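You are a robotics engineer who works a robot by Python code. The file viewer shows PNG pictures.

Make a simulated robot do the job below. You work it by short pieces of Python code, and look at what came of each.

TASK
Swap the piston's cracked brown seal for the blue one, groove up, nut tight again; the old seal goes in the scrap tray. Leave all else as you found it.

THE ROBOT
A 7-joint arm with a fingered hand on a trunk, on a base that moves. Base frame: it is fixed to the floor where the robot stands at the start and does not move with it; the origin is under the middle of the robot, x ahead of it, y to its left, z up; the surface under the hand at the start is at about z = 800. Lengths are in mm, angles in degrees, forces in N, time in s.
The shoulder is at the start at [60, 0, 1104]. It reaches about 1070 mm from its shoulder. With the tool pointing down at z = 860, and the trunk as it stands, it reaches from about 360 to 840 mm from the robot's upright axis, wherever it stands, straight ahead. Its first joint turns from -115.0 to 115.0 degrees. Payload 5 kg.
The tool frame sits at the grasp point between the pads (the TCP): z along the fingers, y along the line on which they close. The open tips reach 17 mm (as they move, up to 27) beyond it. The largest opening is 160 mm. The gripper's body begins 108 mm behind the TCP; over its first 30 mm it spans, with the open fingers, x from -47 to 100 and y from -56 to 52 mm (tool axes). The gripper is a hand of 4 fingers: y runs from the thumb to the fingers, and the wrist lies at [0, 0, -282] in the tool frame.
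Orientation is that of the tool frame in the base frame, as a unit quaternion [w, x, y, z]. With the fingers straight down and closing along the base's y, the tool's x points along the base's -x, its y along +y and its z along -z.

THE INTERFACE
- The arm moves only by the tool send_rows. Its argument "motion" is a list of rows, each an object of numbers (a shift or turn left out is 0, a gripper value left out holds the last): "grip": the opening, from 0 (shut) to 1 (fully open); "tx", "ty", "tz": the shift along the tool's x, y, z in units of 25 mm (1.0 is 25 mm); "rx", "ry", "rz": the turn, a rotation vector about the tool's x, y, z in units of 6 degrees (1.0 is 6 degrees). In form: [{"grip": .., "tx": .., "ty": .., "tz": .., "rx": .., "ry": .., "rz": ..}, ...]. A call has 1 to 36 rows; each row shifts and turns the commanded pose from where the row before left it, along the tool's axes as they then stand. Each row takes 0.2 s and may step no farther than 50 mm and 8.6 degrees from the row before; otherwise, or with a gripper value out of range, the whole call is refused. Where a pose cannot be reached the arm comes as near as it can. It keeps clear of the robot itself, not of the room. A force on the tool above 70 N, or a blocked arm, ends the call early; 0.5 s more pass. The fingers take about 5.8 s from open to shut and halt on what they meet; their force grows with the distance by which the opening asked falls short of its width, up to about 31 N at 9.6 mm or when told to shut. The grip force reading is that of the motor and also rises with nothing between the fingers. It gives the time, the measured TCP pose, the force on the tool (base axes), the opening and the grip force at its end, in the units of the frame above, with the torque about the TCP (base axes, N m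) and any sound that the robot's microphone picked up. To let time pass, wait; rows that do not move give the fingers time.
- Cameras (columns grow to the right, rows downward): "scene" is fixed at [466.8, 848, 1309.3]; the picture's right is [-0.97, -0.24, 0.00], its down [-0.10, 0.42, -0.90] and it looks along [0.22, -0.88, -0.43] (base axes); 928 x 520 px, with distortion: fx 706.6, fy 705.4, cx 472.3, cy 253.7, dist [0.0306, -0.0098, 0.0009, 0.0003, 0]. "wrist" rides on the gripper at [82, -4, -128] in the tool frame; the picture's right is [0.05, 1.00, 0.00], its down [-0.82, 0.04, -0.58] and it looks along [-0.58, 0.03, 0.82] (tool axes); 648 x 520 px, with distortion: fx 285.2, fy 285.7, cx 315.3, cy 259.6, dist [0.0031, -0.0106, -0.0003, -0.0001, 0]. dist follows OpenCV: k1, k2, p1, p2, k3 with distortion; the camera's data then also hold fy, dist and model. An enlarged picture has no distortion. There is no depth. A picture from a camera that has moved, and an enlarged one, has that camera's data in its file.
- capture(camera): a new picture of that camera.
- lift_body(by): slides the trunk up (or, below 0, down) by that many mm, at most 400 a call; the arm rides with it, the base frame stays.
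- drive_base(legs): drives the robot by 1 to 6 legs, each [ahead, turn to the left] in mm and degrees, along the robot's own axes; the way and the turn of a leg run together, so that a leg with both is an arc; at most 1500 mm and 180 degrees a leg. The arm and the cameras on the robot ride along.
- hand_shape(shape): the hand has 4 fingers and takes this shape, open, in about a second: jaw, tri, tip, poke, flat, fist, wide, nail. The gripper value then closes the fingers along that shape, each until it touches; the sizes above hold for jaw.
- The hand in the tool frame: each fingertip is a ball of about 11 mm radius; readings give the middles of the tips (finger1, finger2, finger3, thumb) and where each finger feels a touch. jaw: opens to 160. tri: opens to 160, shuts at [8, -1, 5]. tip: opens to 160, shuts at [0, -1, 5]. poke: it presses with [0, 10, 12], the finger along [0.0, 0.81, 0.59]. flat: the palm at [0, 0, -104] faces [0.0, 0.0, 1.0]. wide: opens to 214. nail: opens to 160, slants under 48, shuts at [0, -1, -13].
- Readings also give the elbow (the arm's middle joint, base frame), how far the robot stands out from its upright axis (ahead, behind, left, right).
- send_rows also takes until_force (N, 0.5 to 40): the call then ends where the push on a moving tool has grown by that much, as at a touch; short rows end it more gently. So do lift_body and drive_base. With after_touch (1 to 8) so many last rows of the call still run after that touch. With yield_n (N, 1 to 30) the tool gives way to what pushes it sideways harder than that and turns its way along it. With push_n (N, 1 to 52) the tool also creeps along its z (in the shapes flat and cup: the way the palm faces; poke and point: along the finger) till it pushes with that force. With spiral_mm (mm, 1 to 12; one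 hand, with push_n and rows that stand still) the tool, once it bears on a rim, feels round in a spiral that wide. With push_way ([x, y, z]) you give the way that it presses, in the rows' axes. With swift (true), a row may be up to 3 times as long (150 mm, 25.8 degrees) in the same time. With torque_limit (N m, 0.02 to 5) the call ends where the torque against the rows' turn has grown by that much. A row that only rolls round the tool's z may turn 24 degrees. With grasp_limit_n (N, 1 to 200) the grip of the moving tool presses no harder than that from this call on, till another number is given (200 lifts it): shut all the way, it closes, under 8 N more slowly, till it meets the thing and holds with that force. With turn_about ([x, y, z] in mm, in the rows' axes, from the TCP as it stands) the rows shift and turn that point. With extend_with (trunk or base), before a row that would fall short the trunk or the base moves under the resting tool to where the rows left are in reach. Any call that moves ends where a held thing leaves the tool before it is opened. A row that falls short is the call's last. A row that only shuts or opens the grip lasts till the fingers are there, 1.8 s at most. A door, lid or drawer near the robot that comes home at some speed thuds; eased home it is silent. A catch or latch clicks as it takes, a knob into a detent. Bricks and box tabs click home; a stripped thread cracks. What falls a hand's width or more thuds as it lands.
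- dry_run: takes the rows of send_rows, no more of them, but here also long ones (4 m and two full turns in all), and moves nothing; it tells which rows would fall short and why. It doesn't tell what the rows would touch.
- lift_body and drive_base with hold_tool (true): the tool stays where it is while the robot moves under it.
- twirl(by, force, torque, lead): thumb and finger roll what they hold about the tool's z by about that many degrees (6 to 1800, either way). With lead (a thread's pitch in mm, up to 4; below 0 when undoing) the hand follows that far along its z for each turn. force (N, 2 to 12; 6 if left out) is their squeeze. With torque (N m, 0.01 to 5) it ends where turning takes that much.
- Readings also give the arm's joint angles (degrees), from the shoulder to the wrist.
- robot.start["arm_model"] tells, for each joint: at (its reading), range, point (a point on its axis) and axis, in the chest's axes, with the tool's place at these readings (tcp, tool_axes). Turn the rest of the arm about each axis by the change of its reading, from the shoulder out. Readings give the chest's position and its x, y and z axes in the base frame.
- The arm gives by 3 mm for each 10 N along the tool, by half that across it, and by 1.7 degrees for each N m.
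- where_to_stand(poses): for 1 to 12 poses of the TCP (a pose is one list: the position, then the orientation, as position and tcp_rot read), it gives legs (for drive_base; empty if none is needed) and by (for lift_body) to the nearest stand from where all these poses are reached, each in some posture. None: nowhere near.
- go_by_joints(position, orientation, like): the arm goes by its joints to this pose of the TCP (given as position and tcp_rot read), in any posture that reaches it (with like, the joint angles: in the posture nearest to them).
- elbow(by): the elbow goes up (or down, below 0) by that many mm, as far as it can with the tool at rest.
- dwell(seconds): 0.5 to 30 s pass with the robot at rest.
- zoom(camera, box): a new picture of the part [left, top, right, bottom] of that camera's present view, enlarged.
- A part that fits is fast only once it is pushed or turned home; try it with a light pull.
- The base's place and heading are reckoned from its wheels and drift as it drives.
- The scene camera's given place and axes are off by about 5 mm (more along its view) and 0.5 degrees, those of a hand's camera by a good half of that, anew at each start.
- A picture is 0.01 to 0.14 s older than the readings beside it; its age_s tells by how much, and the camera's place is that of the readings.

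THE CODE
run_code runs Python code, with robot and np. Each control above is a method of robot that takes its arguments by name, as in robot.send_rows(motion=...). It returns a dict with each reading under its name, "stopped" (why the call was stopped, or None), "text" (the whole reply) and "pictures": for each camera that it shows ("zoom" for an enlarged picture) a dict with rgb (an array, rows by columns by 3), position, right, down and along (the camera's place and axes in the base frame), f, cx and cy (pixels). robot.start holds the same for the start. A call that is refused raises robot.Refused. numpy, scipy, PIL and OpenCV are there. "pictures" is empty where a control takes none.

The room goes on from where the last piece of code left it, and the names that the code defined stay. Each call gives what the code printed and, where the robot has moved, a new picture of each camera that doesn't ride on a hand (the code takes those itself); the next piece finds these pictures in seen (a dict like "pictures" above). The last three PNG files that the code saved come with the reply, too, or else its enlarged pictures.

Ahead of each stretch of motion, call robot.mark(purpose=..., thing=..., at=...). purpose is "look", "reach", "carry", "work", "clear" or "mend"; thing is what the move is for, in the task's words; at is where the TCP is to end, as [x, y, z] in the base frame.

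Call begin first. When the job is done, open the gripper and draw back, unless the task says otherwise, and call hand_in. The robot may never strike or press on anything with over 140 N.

Request:
begin()

```text
The code runs in /workdir/runs/start0.
time: 0.0
position: [579.0, 148.4, 1125.6]
tcp_rot: [-0.001, 0.0, 1.0, -0.001]
contact_force: [0.2, 0.0, 0.4]
wrist_torque: [-0.01, -0.03, -0.03]
opening: 159.9
grasp_force: 0.0
shape: jaw
fingertips: [[30.3, 89.6, 6.8], [-0.4, 89.0, 6.8], [-30.2, 90.1, 7.3], [0.3, -92.1, 3.8]]
joint angles: [-5.2, 17.1, 13.3, 87.3, -30.9, 90.8, -97.9]
elbow: [207.7, 21.4, 1461.3]
trunk travel left (down, up): [-713.0, 277.0]
robot x, y, heading: [-0.9, -3.2, -0.2]
stands out: [630.0, 302.0, 345.0, 345.0]
chest position: [0.9, 0.2, 1104.8]
chest axes: [[1.0, 0.0, -0.0001], [0.0, 1.0, -0.0001], [0.0001, 0.0001, 1.0]]
at 0 s; pictures: scene
```

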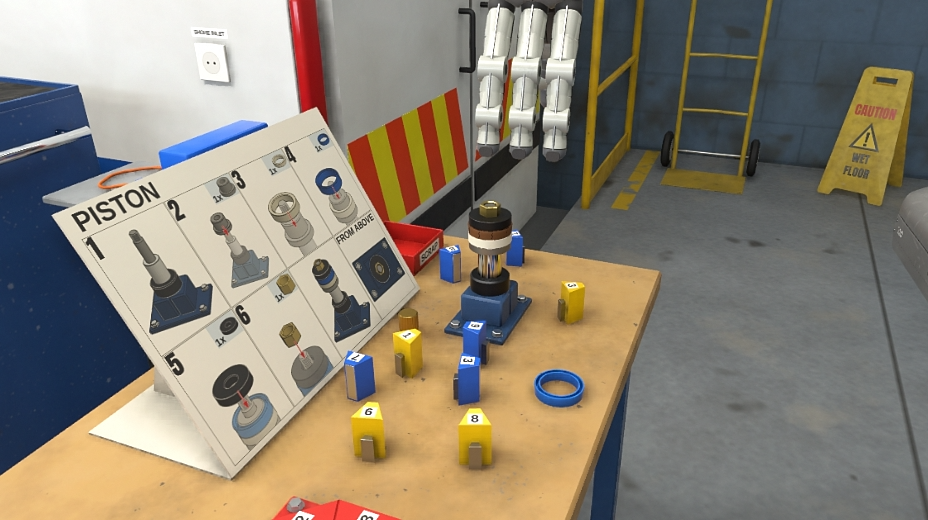

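```python
from PIL import Image
import json
def save(p,name):
    Image.fromarray(p['rgb']).save(name)
print({k:v for k,v in robot.start.items() if k not in('pictures','text')})
r=robot.zoom(camera='scene',box=[40,100,440,490]); save(r['pictures']['zoom'],'a.png'); print(r['pictures']['zoom']['rgb'].shape)
r=robot.zoom(camera='scene',box=[420,185,570,345]); save(r['pictures']['zoom'],'b.png')
r=robot.capture(camera='wrist'); save(r['pictures']['wrist'],'c.png'); print({k:v for k,v in r['pictures']['wrist'].items() if k!='rgb'})
w0=r['pictures']['wrist']
```

```text
{'stopped': None, 'time': 0.0, 'position': [579.0, 148.4, 1125.6], 'tcp_rot': [-0.001, 0.0, 1.0, -0.001], 'contact_force': [0.2, 0.0, 0.4], 'wrist_torque': [-0.01, -0.03, -0.03], 'opening': 159.9, 'grasp_force': 0.0, 'shape': 'jaw', 'fingertips': [[30.3, 89.6, 6.8], [-0.4, 89.0, 6.8], [-30.2, 90.1, 7.3], [0.3, -92.1, 3.8]], 'joint angles': [-5.2, 17.1, 13.3, 87.3, -30.9, 90.8, -97.9], 'elbow': [207.7, 21.4, 1461.3], 'trunk travel left (down, up)': [-713.0, 277.0], 'robot x, y, heading': [-0.9, -3.2, -0.2], 'stands out': [630.0, 302.0, 345.0, 345.0], 'chest position': [0.9, 0.2, 1104.8], 'chest axes': [[1.0, 0.0, -0.0001], [0.0, 1.0, -0.0001], [0.0001, 0.0001, 1.0]], 'arm_model': {'at': [-5.24, 17.05, 13.35, 87.25, -30.89, 90.82, -97.92], 'range': [[-112.0, 112.0], [-18.0, 155.0], [-147.0, 147.0], [2.0, 147.0], [-164.0, 164.0], [-164.0, 164.0], [-172.0, 172.0]], 'point': [[59.9, -0.1, -99.9], [59.9, -0.1, 0.1], [93.8, 3.0, 111.0], [208.7, 22.7, 358.7], [334.0, 62.9, 366.9], [579.5, 147.3, 303.0], [579.5, 147.3, 233.0]], 'axis': [[0.0001, 0.0001, -1.0], [-0.0914, 0.9958, 0.0001], [0.292, 0.0267, 0.9561], [-0.3087, 0.9487, 0.0678], [0.9182, 0.3159, -0.2391], [0.1195, 0.8578, -0.4999], [0.0003, 0.0003, -1.0]], 'slides':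 [False, False, False, False, False, False, False], 'tcp': [579.5, 147.4, 21.2], 'tool_axes': [[-1.0, 0.0, -0.0003], [0.0, 1.0, 0.0003], [0.0003, 0.0003, -1.0]]}}
(518, 928, 3)
{'position': array([ 498.8,  143.7, 1252.6]), 'right': array([-0.0526,  0.9986, -0.0012]), 'down': array([0.8149, 0.0436, 0.5779]), 'along': array([ 0.5773,  0.0294, -0.8161]), 'f': 285.2, 'cx': 315.3, 'cy': 259.6, 'fy': 285.7, 'dist': array([ 0.0031, -0.0106, -0.0003, -0.0001,  0.    ]), 'model': 'radial', 'age_s': 0.045}
at 0 s; pictures: a.png, b.png, c.png
```

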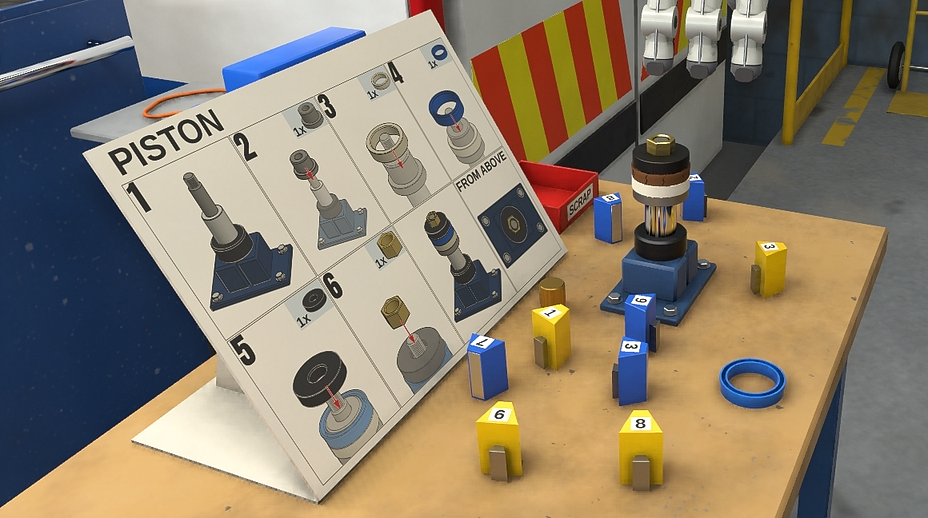

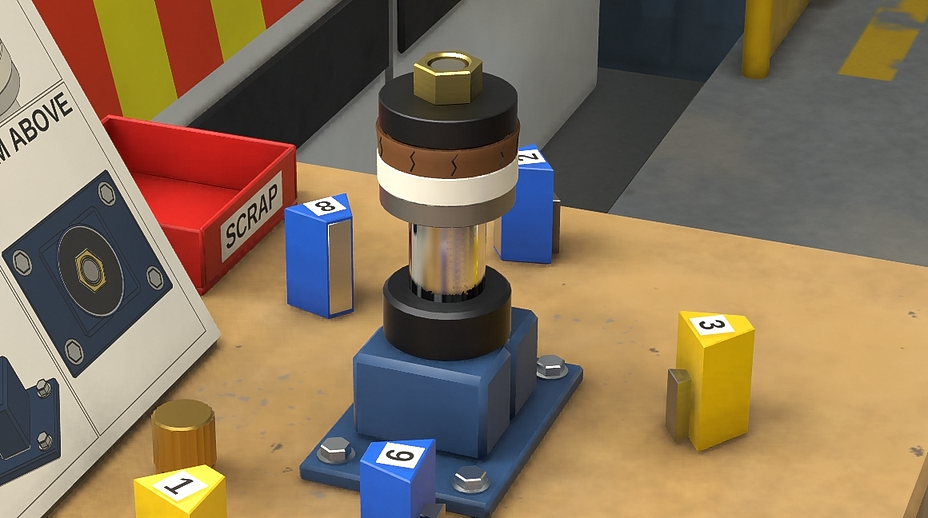

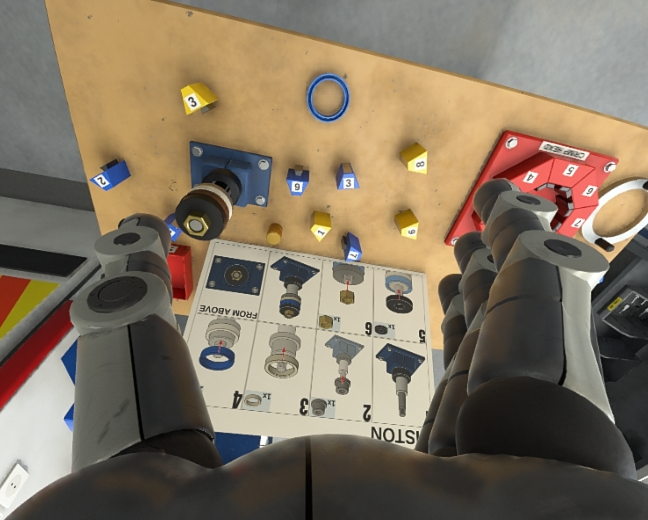

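```python
def Z(cam,box,name):
    r=robot.zoom(camera=cam,box=box); p=r['pictures']['zoom']; save(p,name); return p
zb=Z('scene',[230,110,420,300],'a.png')
zp=Z('scene',[450,195,530,275],'b.png')
zs=Z('scene',[520,360,600,415],'c.png')
for p in (zp,zs): print({k:(v if k!='rgb' else v.shape) for k,v in p.items()})
print({k:(v if k!='rgb' else v.shape) for k,v in robot.start['pictures']['scene'].items()})
```

```text
{'position': array([ 466.8,  848. , 1309.3]), 'right': array([-0.9699, -0.2436,  0.    ]), 'down': array([-0.1047,  0.4171, -0.9028]), 'along': array([ 0.2199, -0.8756, -0.43  ]), 'f': 4574.5, 'cx': 349.3, 'cy': 380.4, 'age_s': 0.029, 'rgb': (518, 928, 3)}
{'position': array([ 466.8,  848. , 1309.3]), 'right': array([-0.9699, -0.2436,  0.    ]), 'down': array([-0.1047,  0.4171, -0.9028]), 'along': array([ 0.2199, -0.8756, -0.43  ]), 'f': 6662.5, 'cx': -361.2, 'cy': -1001.9, 'age_s': 0.029, 'rgb': (518, 928, 3)}
{'position': array([ 466.8,  848. , 1309.3]), 'right': array([-0.9699, -0.2436,  0.    ]), 'down': array([-0.1047,  0.4171, -0.9028]), 'along': array([ 0.2199, -0.8756, -0.43  ]), 'f': 706.6, 'cx': 472.3, 'cy': 253.7, 'fy': 705.4, 'dist': array([ 0.0306, -0.0098,  0.0009,  0.0003,  0.    ]), 'model': 'radial', 'age_s': 0.029, 'rgb': (520, 928, 3)}
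at 0 s; pictures: a.png, b.png, c.png
```

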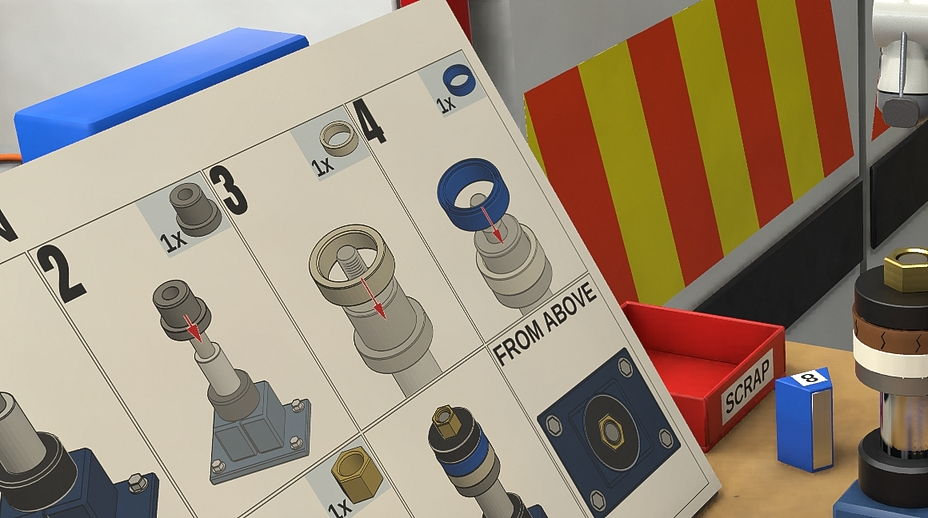

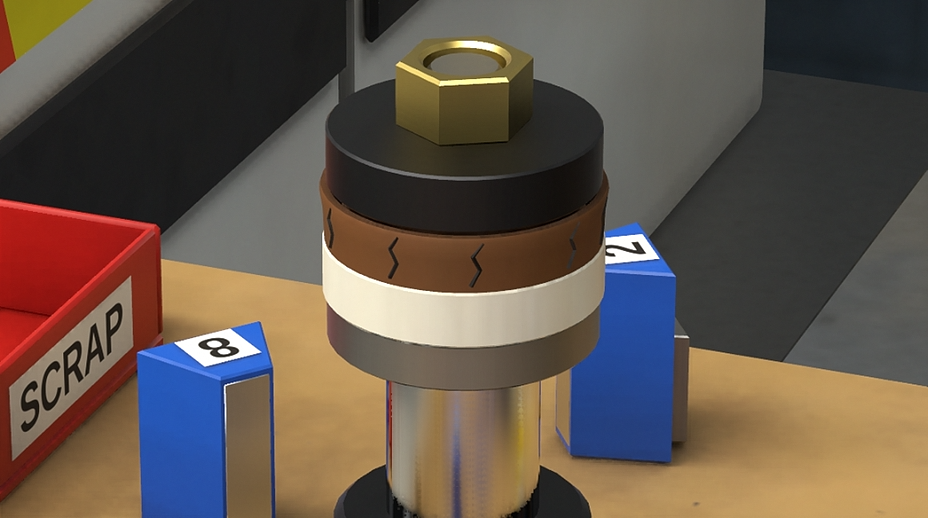

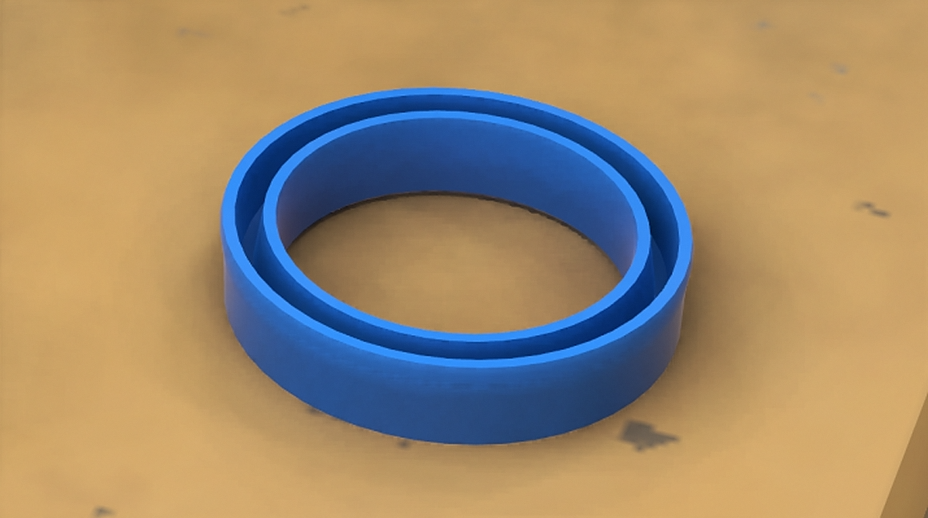

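```python
wp=Z('wrist',[160,130,290,250],'a.png')
ws=Z('wrist',[285,60,375,135],'b.png')
wb=Z('wrist',[185,235,435,440],'c.png')
for p in (wp,ws): print({k:(v if k!='rgb' else v.shape) for k,v in p.items()})
```

```text
{'position': array([ 498.8,  143.7, 1252.6]), 'right': array([-0.0526,  0.9986, -0.0012]), 'down': array([0.8149, 0.0436, 0.5779]), 'along': array([ 0.5773,  0.0294, -0.8161]), 'f': 1236.4, 'cx': 715.5, 'cy': 561.0, 'age_s': 0.045, 'rgb': (520, 648, 3)}
{'position': array([ 498.8,  143.7, 1252.6]), 'right': array([-0.0526,  0.9986, -0.0012]), 'down': array([0.8149, 0.0436, 0.5779]), 'along': array([ 0.5773,  0.0294, -0.8161]), 'f': 1973.9, 'cx': 221.8, 'cy': 1379.6, 'age_s': 0.045, 'rgb': (520, 648, 3)}
at 0 s; pictures: a.png, b.png, c.png
```

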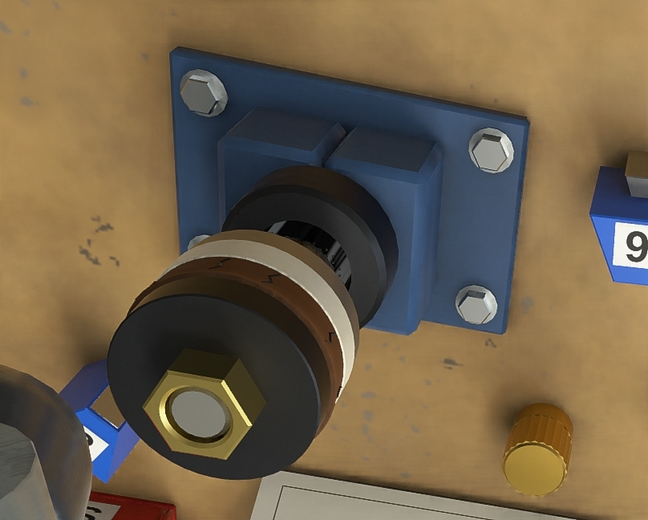

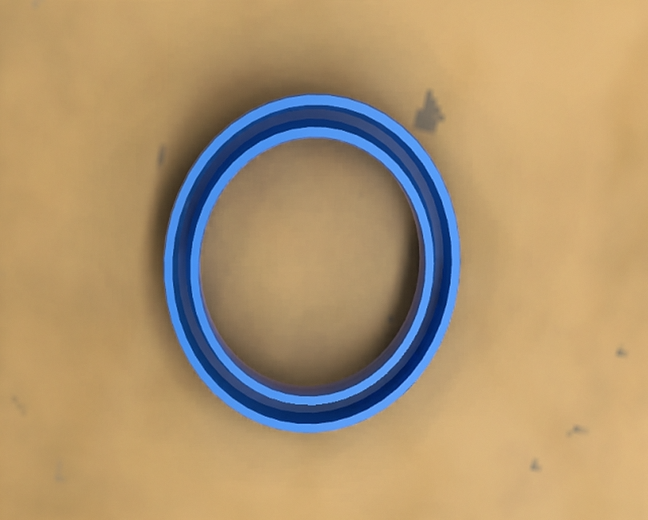

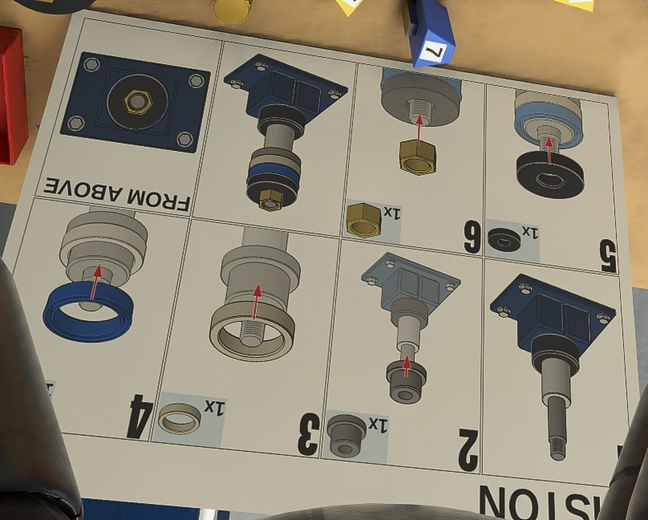

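```python
import cv2
from scipy.spatial.transform import Rotation as Rot
def ray(p,u,v):
    if 'dist' in p and p.get('dist') is not None:
        K=np.array([[p['f'],0,p['cx']],[0,p.get('fy',p['f']),p['cy']],[0,0,1]])
        x,y=cv2.undistortPoints(np.array([[[u,v]]],float),K,np.array(p['dist']))[0,0]
    else:
        x=(u-p['cx'])/p['f']; y=(v-p['cy'])/p['f']
    d=x*np.array(p['right'])+y*np.array(p['down'])+np.array(p['along'])
    return np.array(p['position'],float),d/np.linalg.norm(d)
def proj(p,X):
    X=np.atleast_2d(X)-np.array(p['position'])
    c=np.stack([X@p['right'],X@p['down'],X@p['along']],1)
    if 'dist' in p and p.get('dist') is not None:
        K=np.array([[p['f'],0,p['cx']],[0,p.get('fy',p['f']),p['cy']],[0,0,1]])
        return cv2.projectPoints(c,np.zeros(3),np.zeros(3),K,np.array(p['dist']))[0][:,0]
    return np.stack([p['cx']+p['f']*c[:,0]/c[:,2],p['cy']+p['f']*c[:,1]/c[:,2]],1)
def tri(*obs):
    A=np.zeros((3,3));b=np.zeros(3);R=[]
    for p,u,v in obs:
        o,d=ray(p,u,v);M=np.eye(3)-np.outer(d,d);A+=M;b+=M@o;R.append((o,M))
    X=np.linalg.solve(A,b)
    return X.round(1),[round(float(np.linalg.norm(M@(X-o))),1) for o,M in R]
def onz(p,u,v,z):
    o,d=ray(p,u,v);return (o+d*(z-o[2])/d[2]).round(1)
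zm=Z('scene',[420,185,570,345],'a.png')
print('nut',tri((zp,465,58),(wp,198,411)))
print('seal top',tri((zs,457,225),(ws,312,264)))
print('spot',tri((zs,647,436),(ws,428,112)))
print('bolt1',tri((zm,471,474),(wp,491,150)))
print('bolt2',tri((zm,335,445),(wp,476,305)))
print('bolt3',tri((zm,551,362),(wp,201,93)))
print('cap',tri((zm,184,413),(wp,535,468)))
zb2=Z('scene',[160,260,380,470],'b.png')
zb3=Z('scene',[110,170,330,340],'c.png')
```

```text
nut (array([652.1,  22. , 978. ]), [1.7, 1.7])
seal top (array([538.3, 162.8, 816.6]), [4.1, 4.1])
spot (array([512.4, 183.4, 804.5]), [4.7, 4.7])
bolt1 (array([631. ,  72.5, 820.6]), [3.1, 3.1])
bolt2 (array([689.6,  64. , 820.6]), [2.4, 2.4])
bolt3 (array([616.1, -23.3, 822.9]), [3.3, 3.3])
cap (array([746.8,  86.6, 840.9]), [2.5, 2.5])
at 0 s; pictures: a.png, b.png, c.png
```

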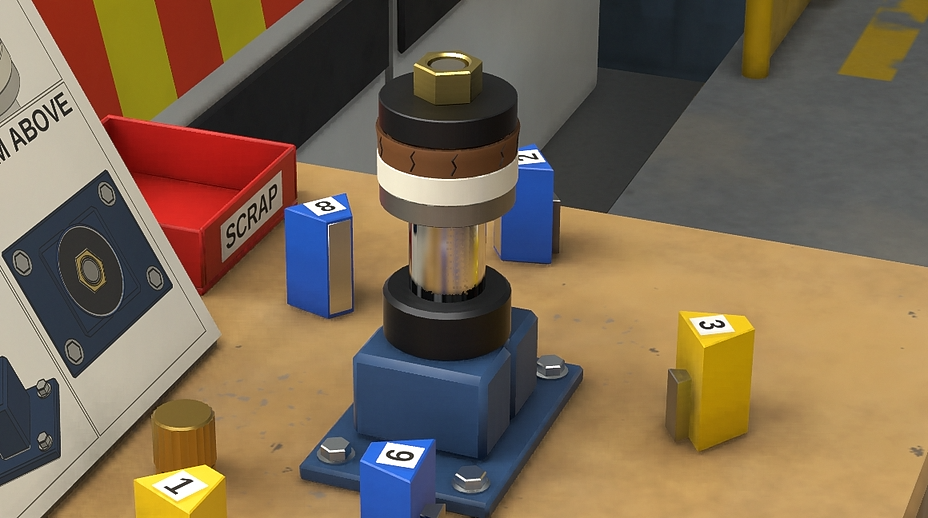

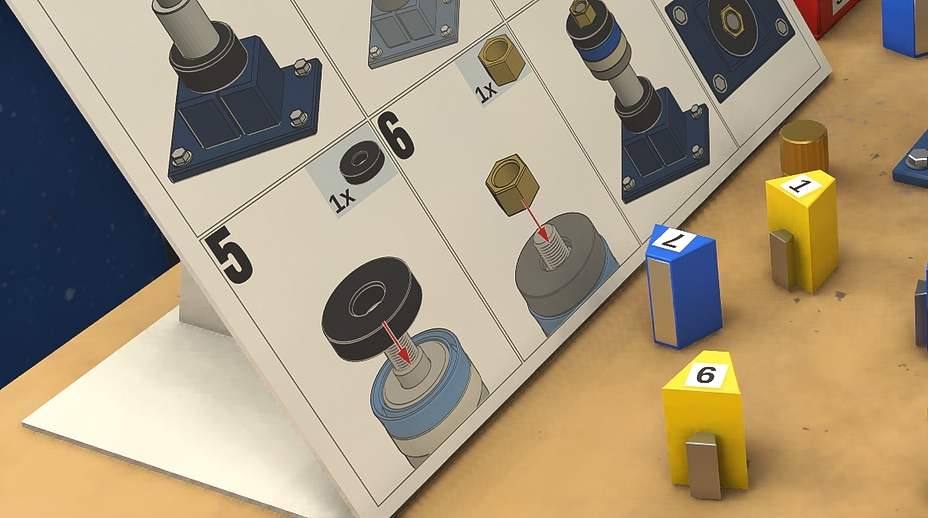

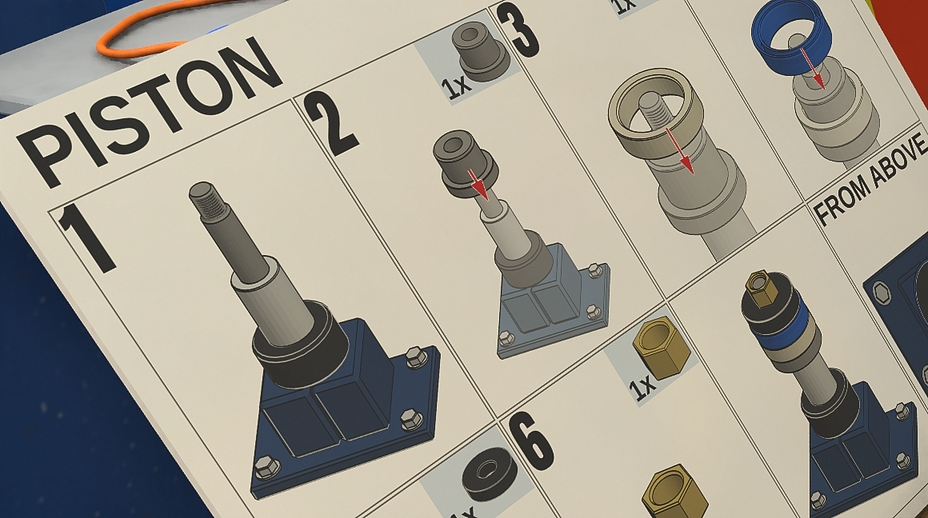

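```python
def topmap(p,z,name,xr=(400,950),yr=(-250,350),s=1.5):
    xs=np.arange(xr[1],xr[0],-1/s); ys=np.arange(yr[1],yr[0],-1/s)
    YY,XX=np.meshgrid(ys,xs)
    uv=proj(p,np.stack([XX.ravel(),YY.ravel(),np.full(XX.size,z)],1)).reshape(*XX.shape,2).astype(np.float32)
    im=cv2.remap(p['rgb'],uv[...,0],uv[...,1],cv2.INTER_CUBIC)
    for x in range(xr[0],xr[1],50):
        v=int((xr[1]-x)*s); cv2.line(im,(0,v),(im.shape[1],v),(0,255,0),1); cv2.putText(im,str(x),(2,v-2),0,0.45,(255,0,255),1)
    for y in range(yr[0],yr[1],50):
        u=int((yr[1]-y)*s); cv2.line(im,(u,0),(u,im.shape[0]),(0,255,0),1); cv2.putText(im,str(y),(u+2,12),0,0.45,(255,0,255),1)
    Image.fromarray(im).save(name)
s0=robot.start['pictures']['scene']
topmap(w0,802,'a.png'); topmap(s0,802,'b.png')
zt=Z('scene',[370,205,470,285],'c.png')
```

```text
at 0 s; pictures: a.png, b.png, c.png
```

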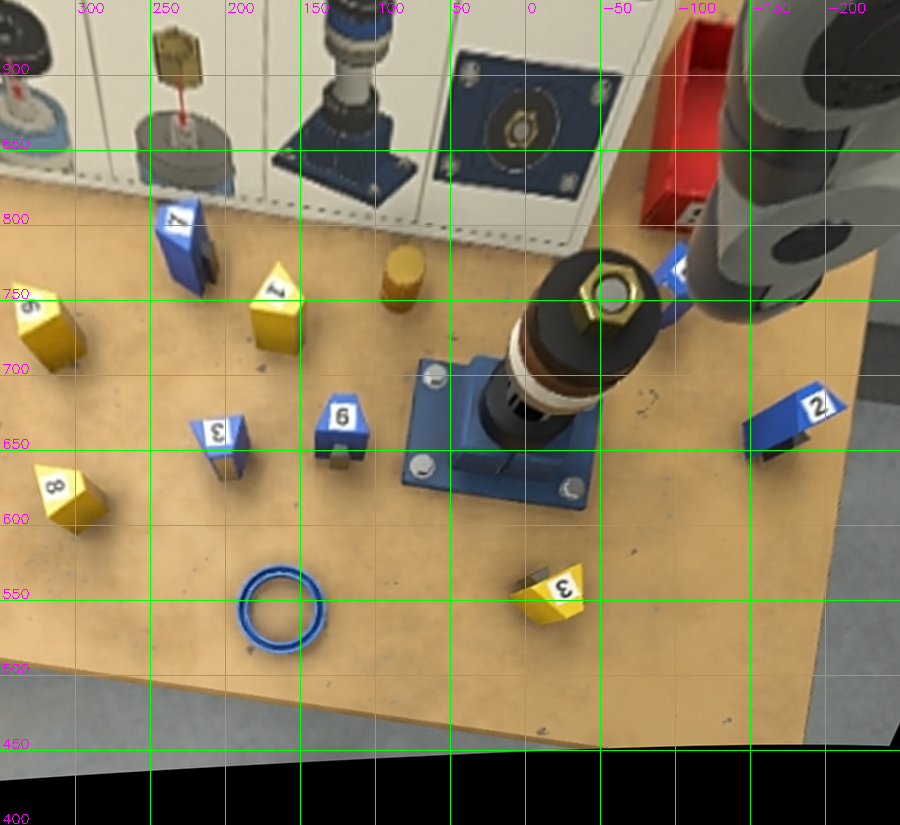

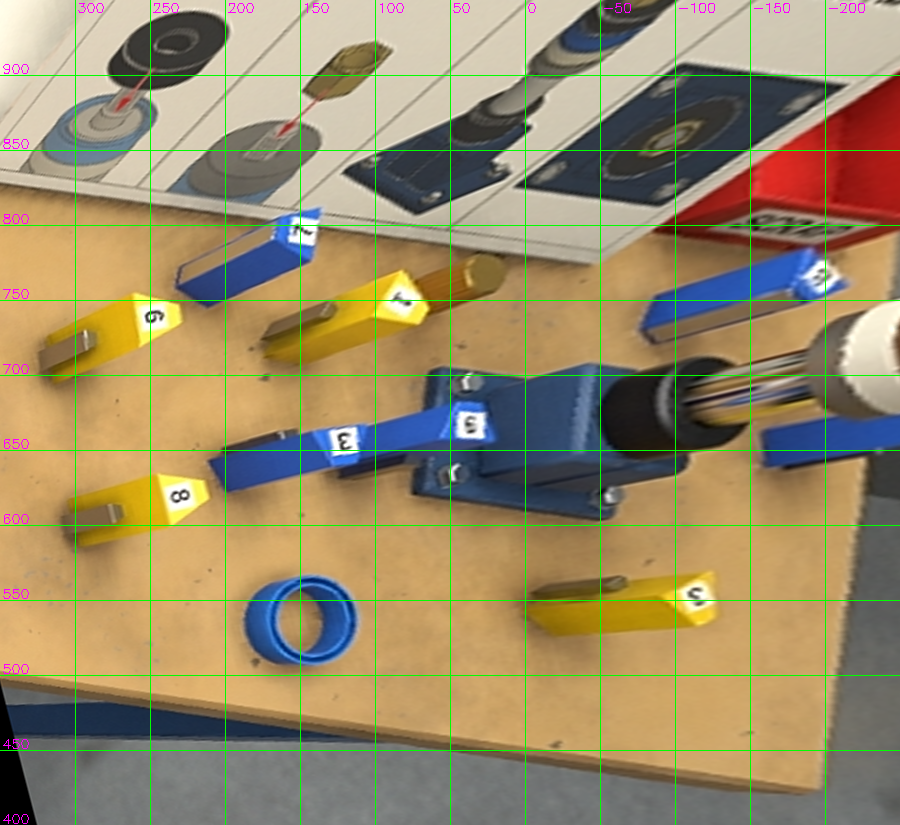

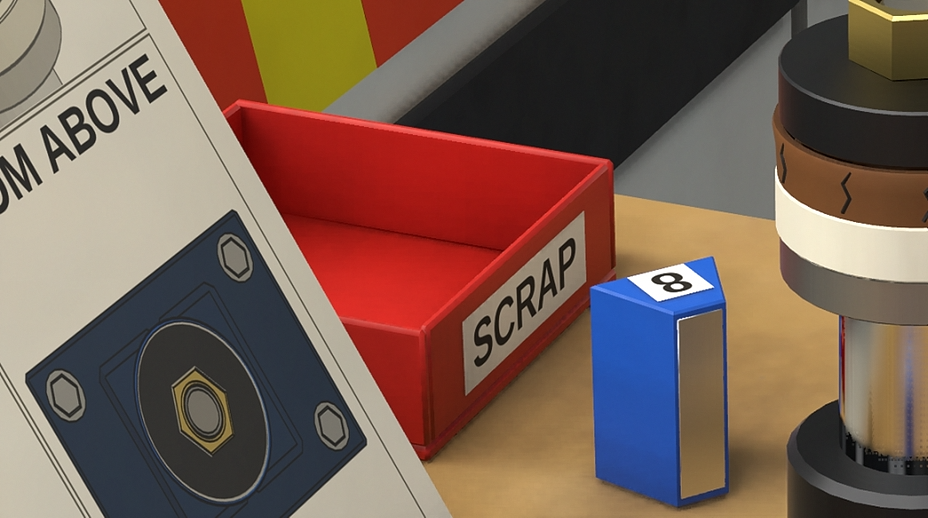

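```python
zf=Z('scene',[465,100,585,170],'a.png')
wn=Z('wrist',[170,195,230,250],'b.png')
# hex corners at top in wp
pts=[(166,371),(222,379),(253,427),(222,466),(166,454),(143,409)]
P=np.array([onz(wp,u,v,977) for u,v in pts]); c=P.mean(0); print(P,c)
print([ (round(np.degrees(np.arctan2(*(p-c)[[1,0]])),1), round(np.linalg.norm(p-c),1)) for p in P])
pts=[(396,66),(439,84),(508,82),(533,57),(491,38),(424,40)]
P=np.array([onz(zp,u,v,977) for u,v in pts]); c=P.mean(0); print(P,c)
print([ (round(np.degrees(np.arctan2(*(p-c)[[1,0]])),1), round(np.linalg.norm(p-c),1)) for p in P])
print(robot.start['text'])
```

```text
[[643.7  15.4 977. ]
 [645.2  28.8 977. ]
 [658.4  34.2 977. ]
 [670.5  24.3 977. ]
 [667.6  10.5 977. ]
 [654.7   7.4 977. ]] [656.68333333  20.1        977.        ]
[(np.float64(-160.1), np.float64(13.8)), (np.float64(142.9), np.float64(14.4)), (np.float64(83.1), np.float64(14.2)), (np.float64(16.9), np.float64(14.4)), (np.float64(-41.3), np.float64(14.5)), (np.float64(-98.9), np.float64(12.9))]
[[662.9  29.1 977. ]
 [652.6  36.4 977. ]
 [639.7  32.  977. ]
 [637.7  17.8 977. ]
 [648.1   9.6 977. ]
 [660.8  14.  977. ]] [650.3   23.15 977.  ]
[(np.float64(25.3), np.float64(13.9)), (np.float64(80.2), np.float64(13.4)), (np.float64(140.1), np.float64(13.8)), (np.float64(-157.0), np.float64(13.7)), (np.float64(-99.2), np.float64(13.7)), (np.float64(-41.1), np.float64(13.9))]
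time: 0.0
position: [579.0, 148.4, 1125.6]
tcp_rot: [-0.001, 0.0, 1.0, -0.001]
contact_force: [0.2, 0.0, 0.4]
wrist_torque: [-0.01, -0.03, -0.03]
opening: 159.9
grasp_force: 0.0
shape: jaw
fingertips: [[30.3, 89.6, 6.8], [-0.4, 89.0, 6.8], [-30.2, 90.1, 7.3], [0.3, -92.1, 3.8]]
joint angles: [-5.2, 17.1, 13.3, 87.3, -30.9, 90.8, -97.9]
elbow: [207.7, 21.4, 1461.3]
trunk travel left (down, up): [-713.0, 277.0]
robot x, y, heading: [-0.9, -3.2, -0.2]
stands out: [630.0, 302.0, 345.0, 345.0]
chest position: [0.9, 0.2, 1104.8]
chest axes: [[1.0, 0.0, -0.0001], [0.0, 1.0, -0.0001], [0.0001, 0.0001, 1.0]]
at 0 s; pictures: a.png, b.png
```

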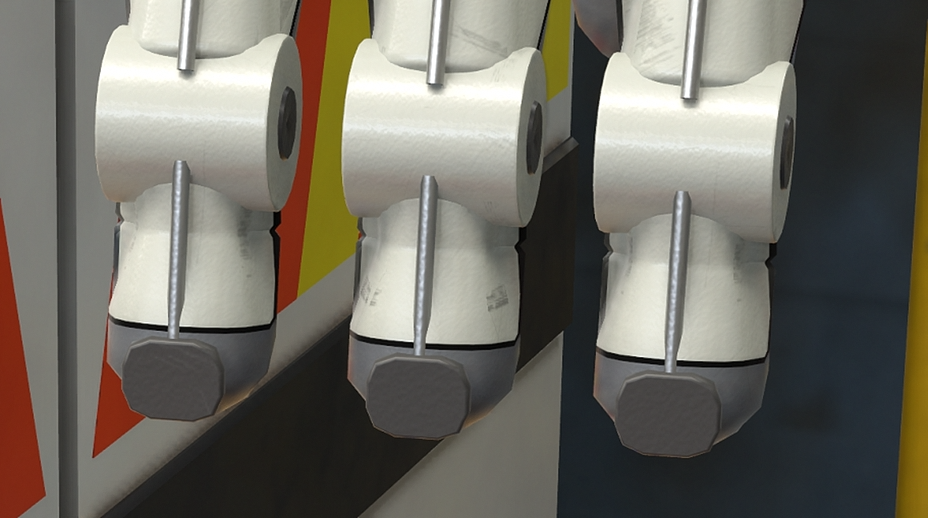

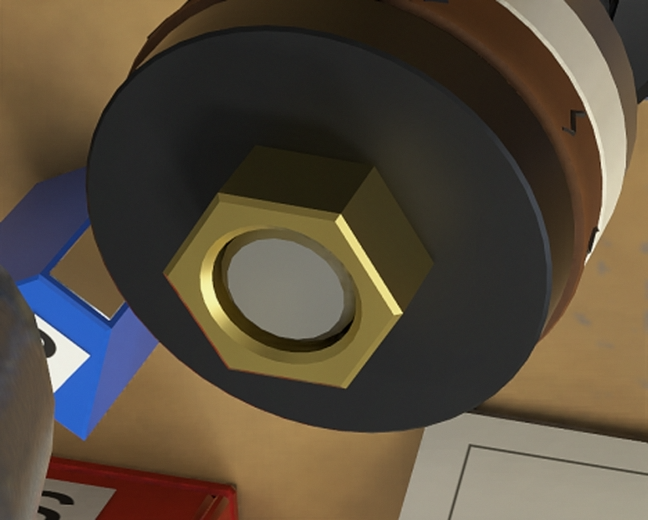

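```python
LOG=[]
def show(r):
    global last
    last=r; LOG.append(r)
    print({k:v for k,v in r.items() if k not in('pictures','text','chest axes','stands out','robot x, y, heading','elbow','trunk travel left (down, up)','chest position','arm_model')})
    return r
robot.mark(purpose='reach',thing='nut',at=[654,21,970])
r=show(robot.hand_shape(shape='nail')); print(r['text'])
w1=robot.capture(camera='wrist')['pictures']['wrist']; save(w1,'a.png')
z=Z('scene',[420,0,640,180],'b.png')
```

```text
{'stopped': None, 'time': 0.9, 'position': [579.0, 148.4, 1125.6], 'tcp_rot': [-0.001, 0.0, 1.0, -0.001], 'contact_force': [0.3, -0.1, 0.0], 'wrist_torque': [-0.01, 0.01, 0.0], 'opening': 159.9, 'grasp_force': 0.1, 'shape': 'nail', 'fingertips': [[30.9, 123.8, -14.2], [-0.4, 89.0, 6.8], [-29.3, 123.7, -13.9], [0.7, -93.5, 4.3]], 'joint angles': [-5.2, 17.0, 13.3, 87.3, -30.9, 90.8, -97.9]}
time: 0.9
position: [579.0, 148.4, 1125.6]
tcp_rot: [-0.001, 0.0, 1.0, -0.001]
contact_force: [0.3, -0.1, 0.0]
wrist_torque: [-0.01, 0.01, 0.0]
opening: 159.9
grasp_force: 0.1
shape: nail
fingertips: [[30.9, 123.8, -14.2], [-0.4, 89.0, 6.8], [-29.3, 123.7, -13.9], [0.7, -93.5, 4.3]]
joint angles: [-5.2, 17.0, 13.3, 87.3, -30.9, 90.8, -97.9]
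elbow: [207.7, 21.4, 1461.3]
trunk travel left (down, up): [-713.0, 277.0]
robot x, y, heading: [-0.9, -3.2, -0.2]
stands out: [630.0, 302.0, 345.0, 345.0]
chest position: [0.9, 0.2, 1104.8]
chest axes: [[1.0, 0.0, -0.0001], [0.0, 1.0, -0.0001], [0.0001, 0.0001, 1.0]]
at 1 s; pictures: scene, a.png, b.png
```

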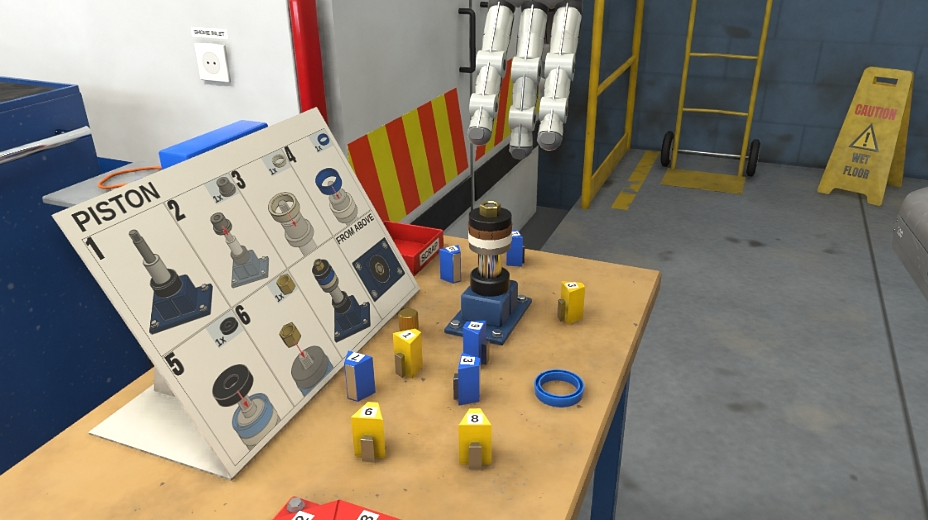

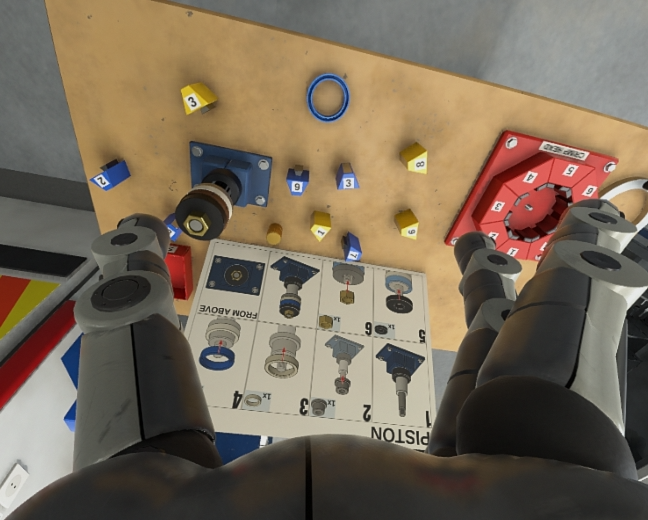

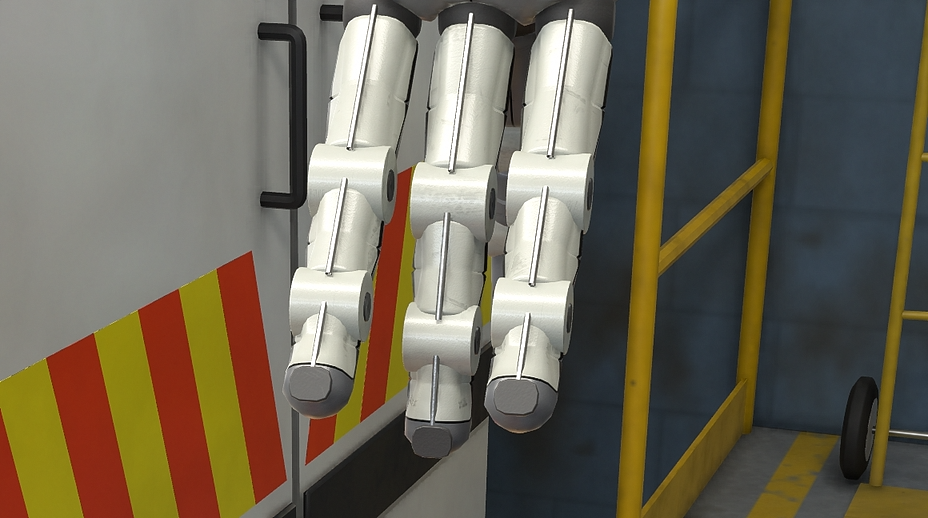

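```python
from scipy.spatial.transform import Slerp
R0=Rot.from_matrix(np.diag([-1.,1,-1]))
def Ryaw(a): return Rot.from_euler('z',a,degrees=True)*R0
def pose(r=None):
    r=r or last
    q=r['tcp_rot']; return np.array(r['position'],float),Rot.from_quat([q[1],q[2],q[3],q[0]])
def quat(R):
    q=R.as_quat(); return [q[3],q[0],q[1],q[2]]
def mkrows(Ps,Rs,gs=None):
    rows=[]
    for i in range(1,len(Ps)):
        t=Rs[i-1].inv().apply(Ps[i]-Ps[i-1])/25; w=np.degrees((Rs[i-1].inv()*Rs[i]).as_rotvec())/6
        row=dict(tx=float(t[0]),ty=float(t[1]),tz=float(t[2]),rx=float(w[0]),ry=float(w[1]),rz=float(w[2]))
        if gs is not None and gs[i] is not None: row['grip']=float(gs[i])/160
        rows.append(row)
    return rows
def path(way,R1=None,open_mm=None,step=25,blend=25,rot_span=(0,1),open_from=0.0,nmin=1,start=None):
    p0,Ra=start or pose(); R1=Ra if R1 is None else R1
    W=[p0]+[np.array(w,float) for w in way]
    pts=[W[0]]
    for i in range(1,len(W)-1):
        a,b,c=W[i-1],W[i],W[i+1]
        la,lc=np.linalg.norm(a-b),np.linalg.norm(c-b)
        A=b+(a-b)/la*min(blend,la/2); C=b+(c-b)/lc*min(blend,lc/2)
        for t in np.linspace(0,1,9): pts.append((1-t)**2*A+2*t*(1-t)*b+t*t*C)
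    pts.append(W[-1]); pts=np.array(pts)
    s=np.r_[0,np.cumsum(np.linalg.norm(np.diff(pts,axis=0),axis=1))]; L=max(s[-1],1e-6)
    ang=np.degrees((Ra.inv()*R1).magnitude())
    n=int(max(nmin,np.ceil(1.25*L/step),np.ceil(1.3*ang/7.5/(rot_span[1]-rot_span[0]))))
    u=np.linspace(0,1,n+1); u=0.5*u+0.5*(3*u**2-2*u**3)
    Ps=[np.array([np.interp(x*L,s,pts[:,k]) for k in range(3)]) for x in u]
    sl=Slerp([0,1],Rot.concatenate([Ra,R1]))
    Rs=[sl(float(np.clip((x-rot_span[0])/(rot_span[1]-rot_span[0]),0,1))) for x in u]
    gs=[open_mm if x>=open_from else None for x in u]
    return mkrows(Ps,Rs,gs)
def go(way,R1=None,open_mm=None,step=25,blend=25,rot_span=(0,1),open_from=0.0,nmin=1,extra=0,**kw):
    rows=path(way,R1,open_mm,step,blend,rot_span,open_from,nmin)+[dict(tx=0)]*extra
    return show(robot.send_rows(motion=rows,**kw))
def tips(r=None):
    r=r or last; p,R=pose(r); return (p+R.apply(np.array(r['fingertips']))).round(1)
rows=path([[654,21,1060],[654,21,1015]],Ryaw(21),40,nmin=20)
print(robot.dry_run(motion=rows)['text'])
r=show(robot.send_rows(motion=rows))
w2=robot.capture(camera='wrist')['pictures']['wrist']; save(w2,'a.png')
wz2=Z('wrist',[220,140,420,320],'b.png')
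z2=Z('scene',[430,140,550,280],'c.png'); r2=r
```

```text
every row is in reach
fingertips at the last pose, as now bent (base frame): [[582.0, 125.0, 1029.0], [623.0, 104.0, 1008.0], [638.0, 147.0, 1029.0], [688.0, -67.0, 1011.0]]
{'stopped': None, 'time': 5.4, 'position': [654.1, 20.7, 1015.2], 'tcp_rot': [0.0, -0.183, 0.983, 0.001], 'contact_force': [-0.5, -1.0, 0.3], 'wrist_torque': [-0.02, 0.01, 0.02], 'opening': 39.2, 'grasp_force': 0.0, 'shape': 'nail', 'fingertips': [[29.9, 115.8, -8.1], [-0.3, 30.1, -12.2], [-30.0, 117.8, -8.6], [-0.8, -32.8, -13.7]], 'joint angles': [7.2, 29.2, 12.9, 85.9, -28.7, 77.4, -126.0], "joints allow a turn about the tool's z of": [360.0, -50.0]}
at 5 s; pictures: scene, a.png, b.png, c.png
```

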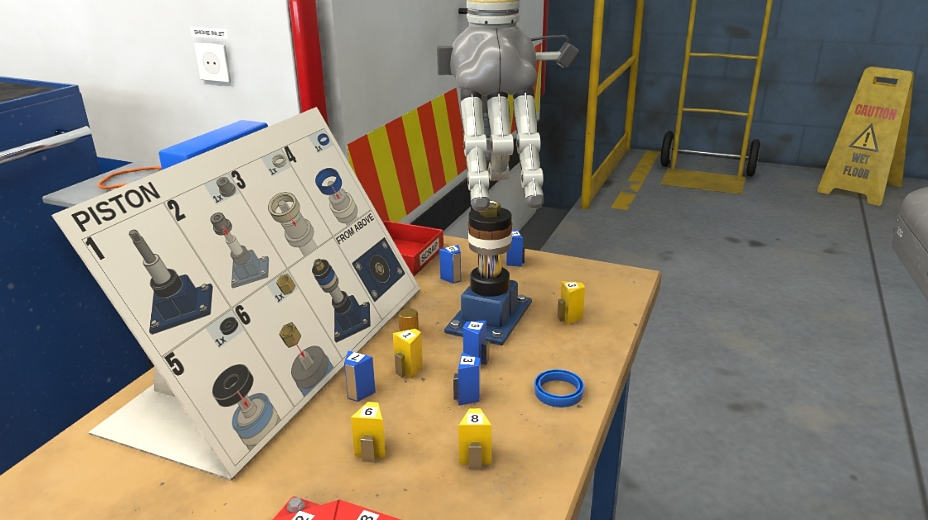

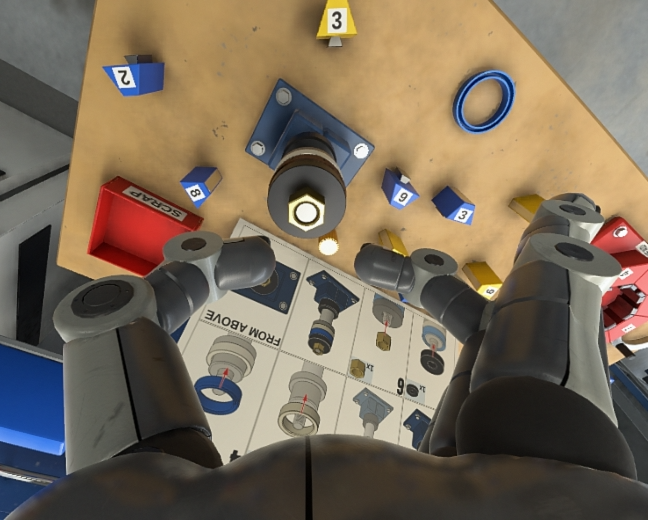

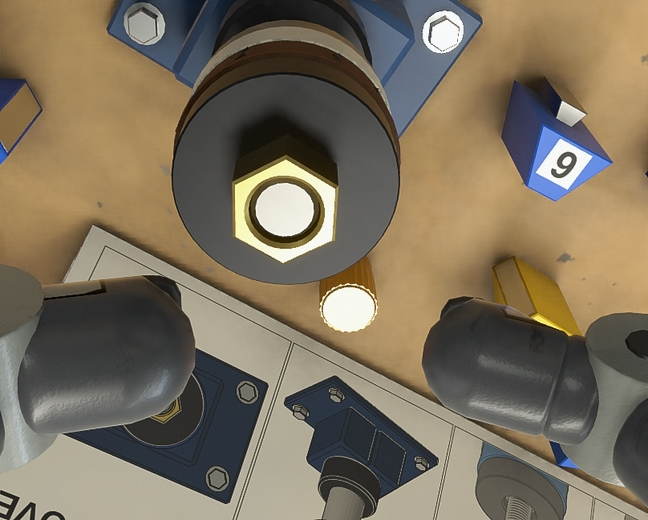

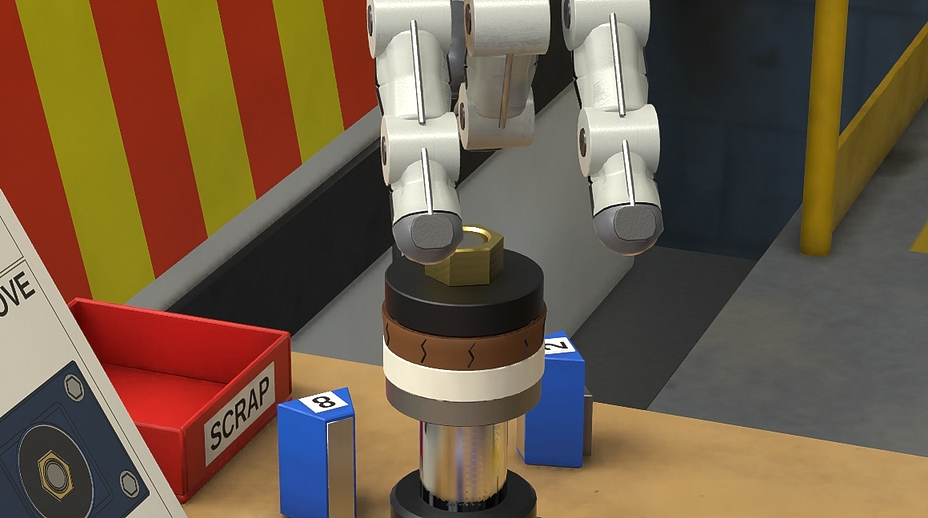

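```python
wz2b=Z('wrist',[235,70,385,190],'a.png')
wz2c=Z('wrist',[435,55,535,140],'b.png')
wz2d=Z('wrist',[255,160,360,245],'c.png')
print(tri((wp,198,411),(wz2,284,210)), tri((zp,465,63),(wz2,284,210)))
print(proj(wz2,tips()))
print(proj(z2,tips()))
```

```text
(array([659.4,  17.6, 969.1]), [0.3, 0.3]) (array([654.2,  16.4, 974.9]), [2.6, 2.6])
[[1053.73435968  202.51398526]
 [ 481.29775352  351.68343255]
 [ 892.05314879  480.92230017]
 [ 108.76397462  343.16420303]]
[[609.55737216 225.94261654]
 [468.86322217 124.83202942]
 [413.25996    235.63322532]
 [441.29745214  62.95641592]]
at 5 s; pictures: a.png, b.png, c.png
```

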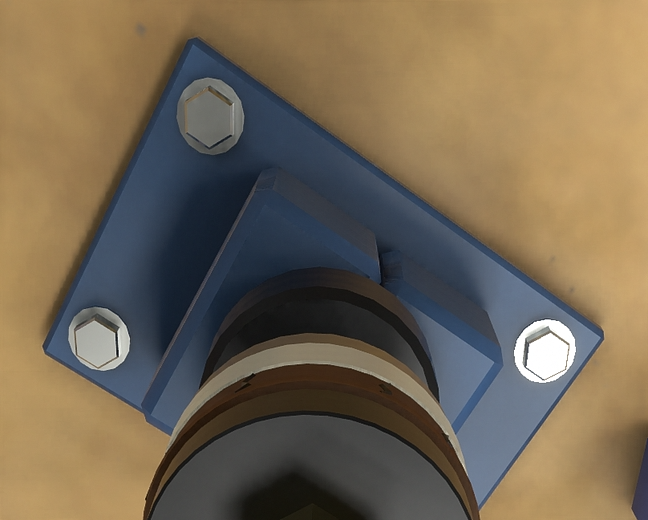

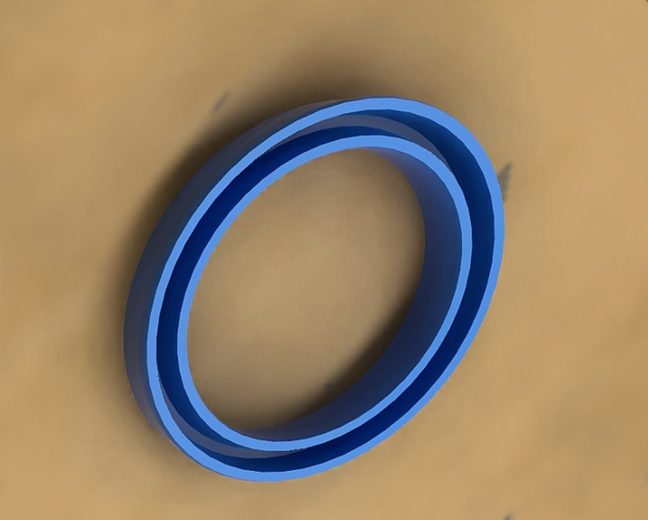

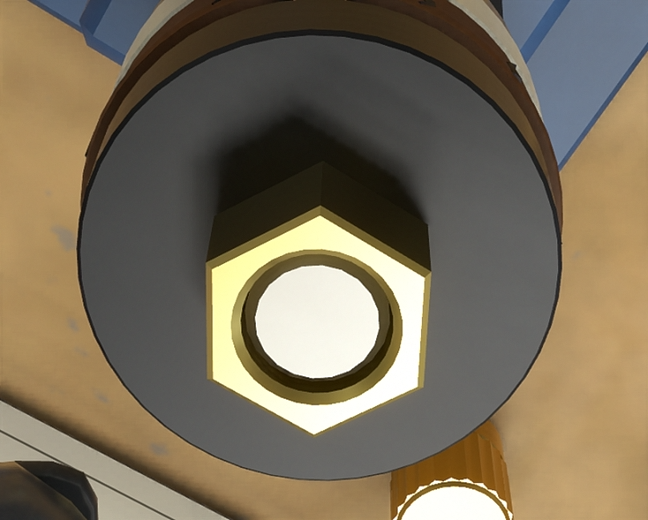

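```python
from scipy.optimize import least_squares
def corr(p,c):
    M=np.array([p['right'],p['down'],p['along']],float).T
    M2=M@Rot.from_rotvec(np.radians(c[3:6])).as_matrix()
    q=dict(p); q['position']=np.array(p['position'])+M@c[:3]; q['right'],q['down'],q['along']=M2.T
    return q
def isS(p): return np.linalg.norm(np.array(p['position'])-s0['position'])<1
OBS={'rod':[(zp,467,64),(wn,285,289),(wz2d,317,322)],
 'seal':[(zs,457,220),(ws,312,266),(wz2c,323,293)],
 'spot':[(zs,647,436),(ws,428,112)],
 'b1':[(zm,471,474),(wp,490,152),(wz2b,547,353)],
 'b2':[(zm,335,445),(wp,476,306)],
 'b3':[(zm,551,362),(wp,199,94),(wz2b,209,117)],
 'cap':[(zm,184,413),(wp,535,468),(wz2,349,307)],
 'c1':[(zm,582,366),(wp,174,49),(wz2b,193,40)],
 'n141':[(zp,508,84),(wn,342,212),(wz2d,431,272)],
 'n201':[(zp,534,61),(wn,219,193),(wz2d,322,205)],
 'n81':[(zp,439,86),(wn,402,313),(wz2d,424,387)],
}
t2=tips(r2); p2,R2=pose(r2)
KNOWN=[(z2,627,226,t2[0],1.5),(z2,427,235,t2[2],1.5),(wz2,309.5,349,p2+R2.apply([-0.3,-0.5,-13]),0.7)]
t0=tips(robot.start)
KNOWN+=[(zf,190,338,t0[2],2),(zf,434,357,t0[1],2),(zf,680,372,t0[0],2)]
def BA():
    names=list(OBS); x0=np.r_[np.zeros(12),np.concatenate([tri(*OBS[n])[0] for n in names])]
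    def res(x):
        cs,cw=x[:6],x[6:12]; out=[cs/np.array([4,4,7,.4,.4,.4]),cw/np.array([2.3,2.3,4,.25,.25,.25])]
        for i,n in enumerate(names):
            X=x[12+3*i:15+3*i]
            for p,u,v in OBS[n]:
                q=corr(p,cs if isS(p) else cw); d=(X-q['position'])@q['along']
                out.append((proj(q,X)[0]-[u,v])*d/p['f']/(0.5 if isS(p) else 0.3+0.001*d))
        for p,u,v,X,s in KNOWN:
            q=corr(p,cs if isS(p) else cw); d=(X-q['position'])@q['along']
            out.append((proj(q,X)[0]-[u,v])*d/p['f']/s)
        return np.concatenate(out)
    s=least_squares(res,x0); sd=np.sqrt(np.diag(np.linalg.inv(s.jac.T@s.jac)))
    print('cs',s.x[:6].round(2),sd[:6].round(2)); print('cw',s.x[6:12].round(2),sd[6:12].round(2)); print('cost',s.cost,len(s.fun)-len(x0))
    for i,n in enumerate(names): print(n,s.x[12+3*i:15+3*i].round(1),sd[12+3*i:15+3*i].round(1))
    print(s.fun[-2*len(KNOWN):].round(1))
    return s.x[:6],s.x[6:12]
cs,cw=BA()
def C(p): return corr(p,cs if isS(p) else cw)
```

```text
cs [-1.79  0.5   0.84 -0.02 -0.25  0.15] [2.19 2.8  3.71 0.21 0.15 0.21]
cw [-1.28 -0.8  -5.67 -0.1   0.08 -0.12] [0.77 0.73 1.52 0.16 0.12 0.17]
cost 6.187987799406569 41
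rod [657.5  15.6 971.7] [0.8 0.8 1.1]
seal [540.2 161.7 814.1] [1.2 1.2 1.3]
spot [513.8 182.8 801.7] [1.3 1.3 1.7]
b1 [635.   69.2 815.6] [1.  1.  1.4]
b2 [694.4  61.  815.8] [1.1 1.2 1.7]
b3 [620.5 -29.6 816.4] [1.  1.  1.6]
cap [752.1  84.  836.2] [0.9 0.9 1.5]
c1 [608.  -38.2 811.2] [1.1 1.1 1.6]
n141 [647.   24.4 971.8] [0.8 0.8 1.1]
n201 [644.9  10.6 971.8] [0.8 0.8 1.1]
n81 [659.9  29.5 972.2] [0.8 0.7 1.1]
[-0.  -0.7  0.7 -0.5 -0.3  0.1  0.2  0.8 -0.1  0.2  0.1  0.4]
at 5 s; pictures: none, as the robot has not moved
```

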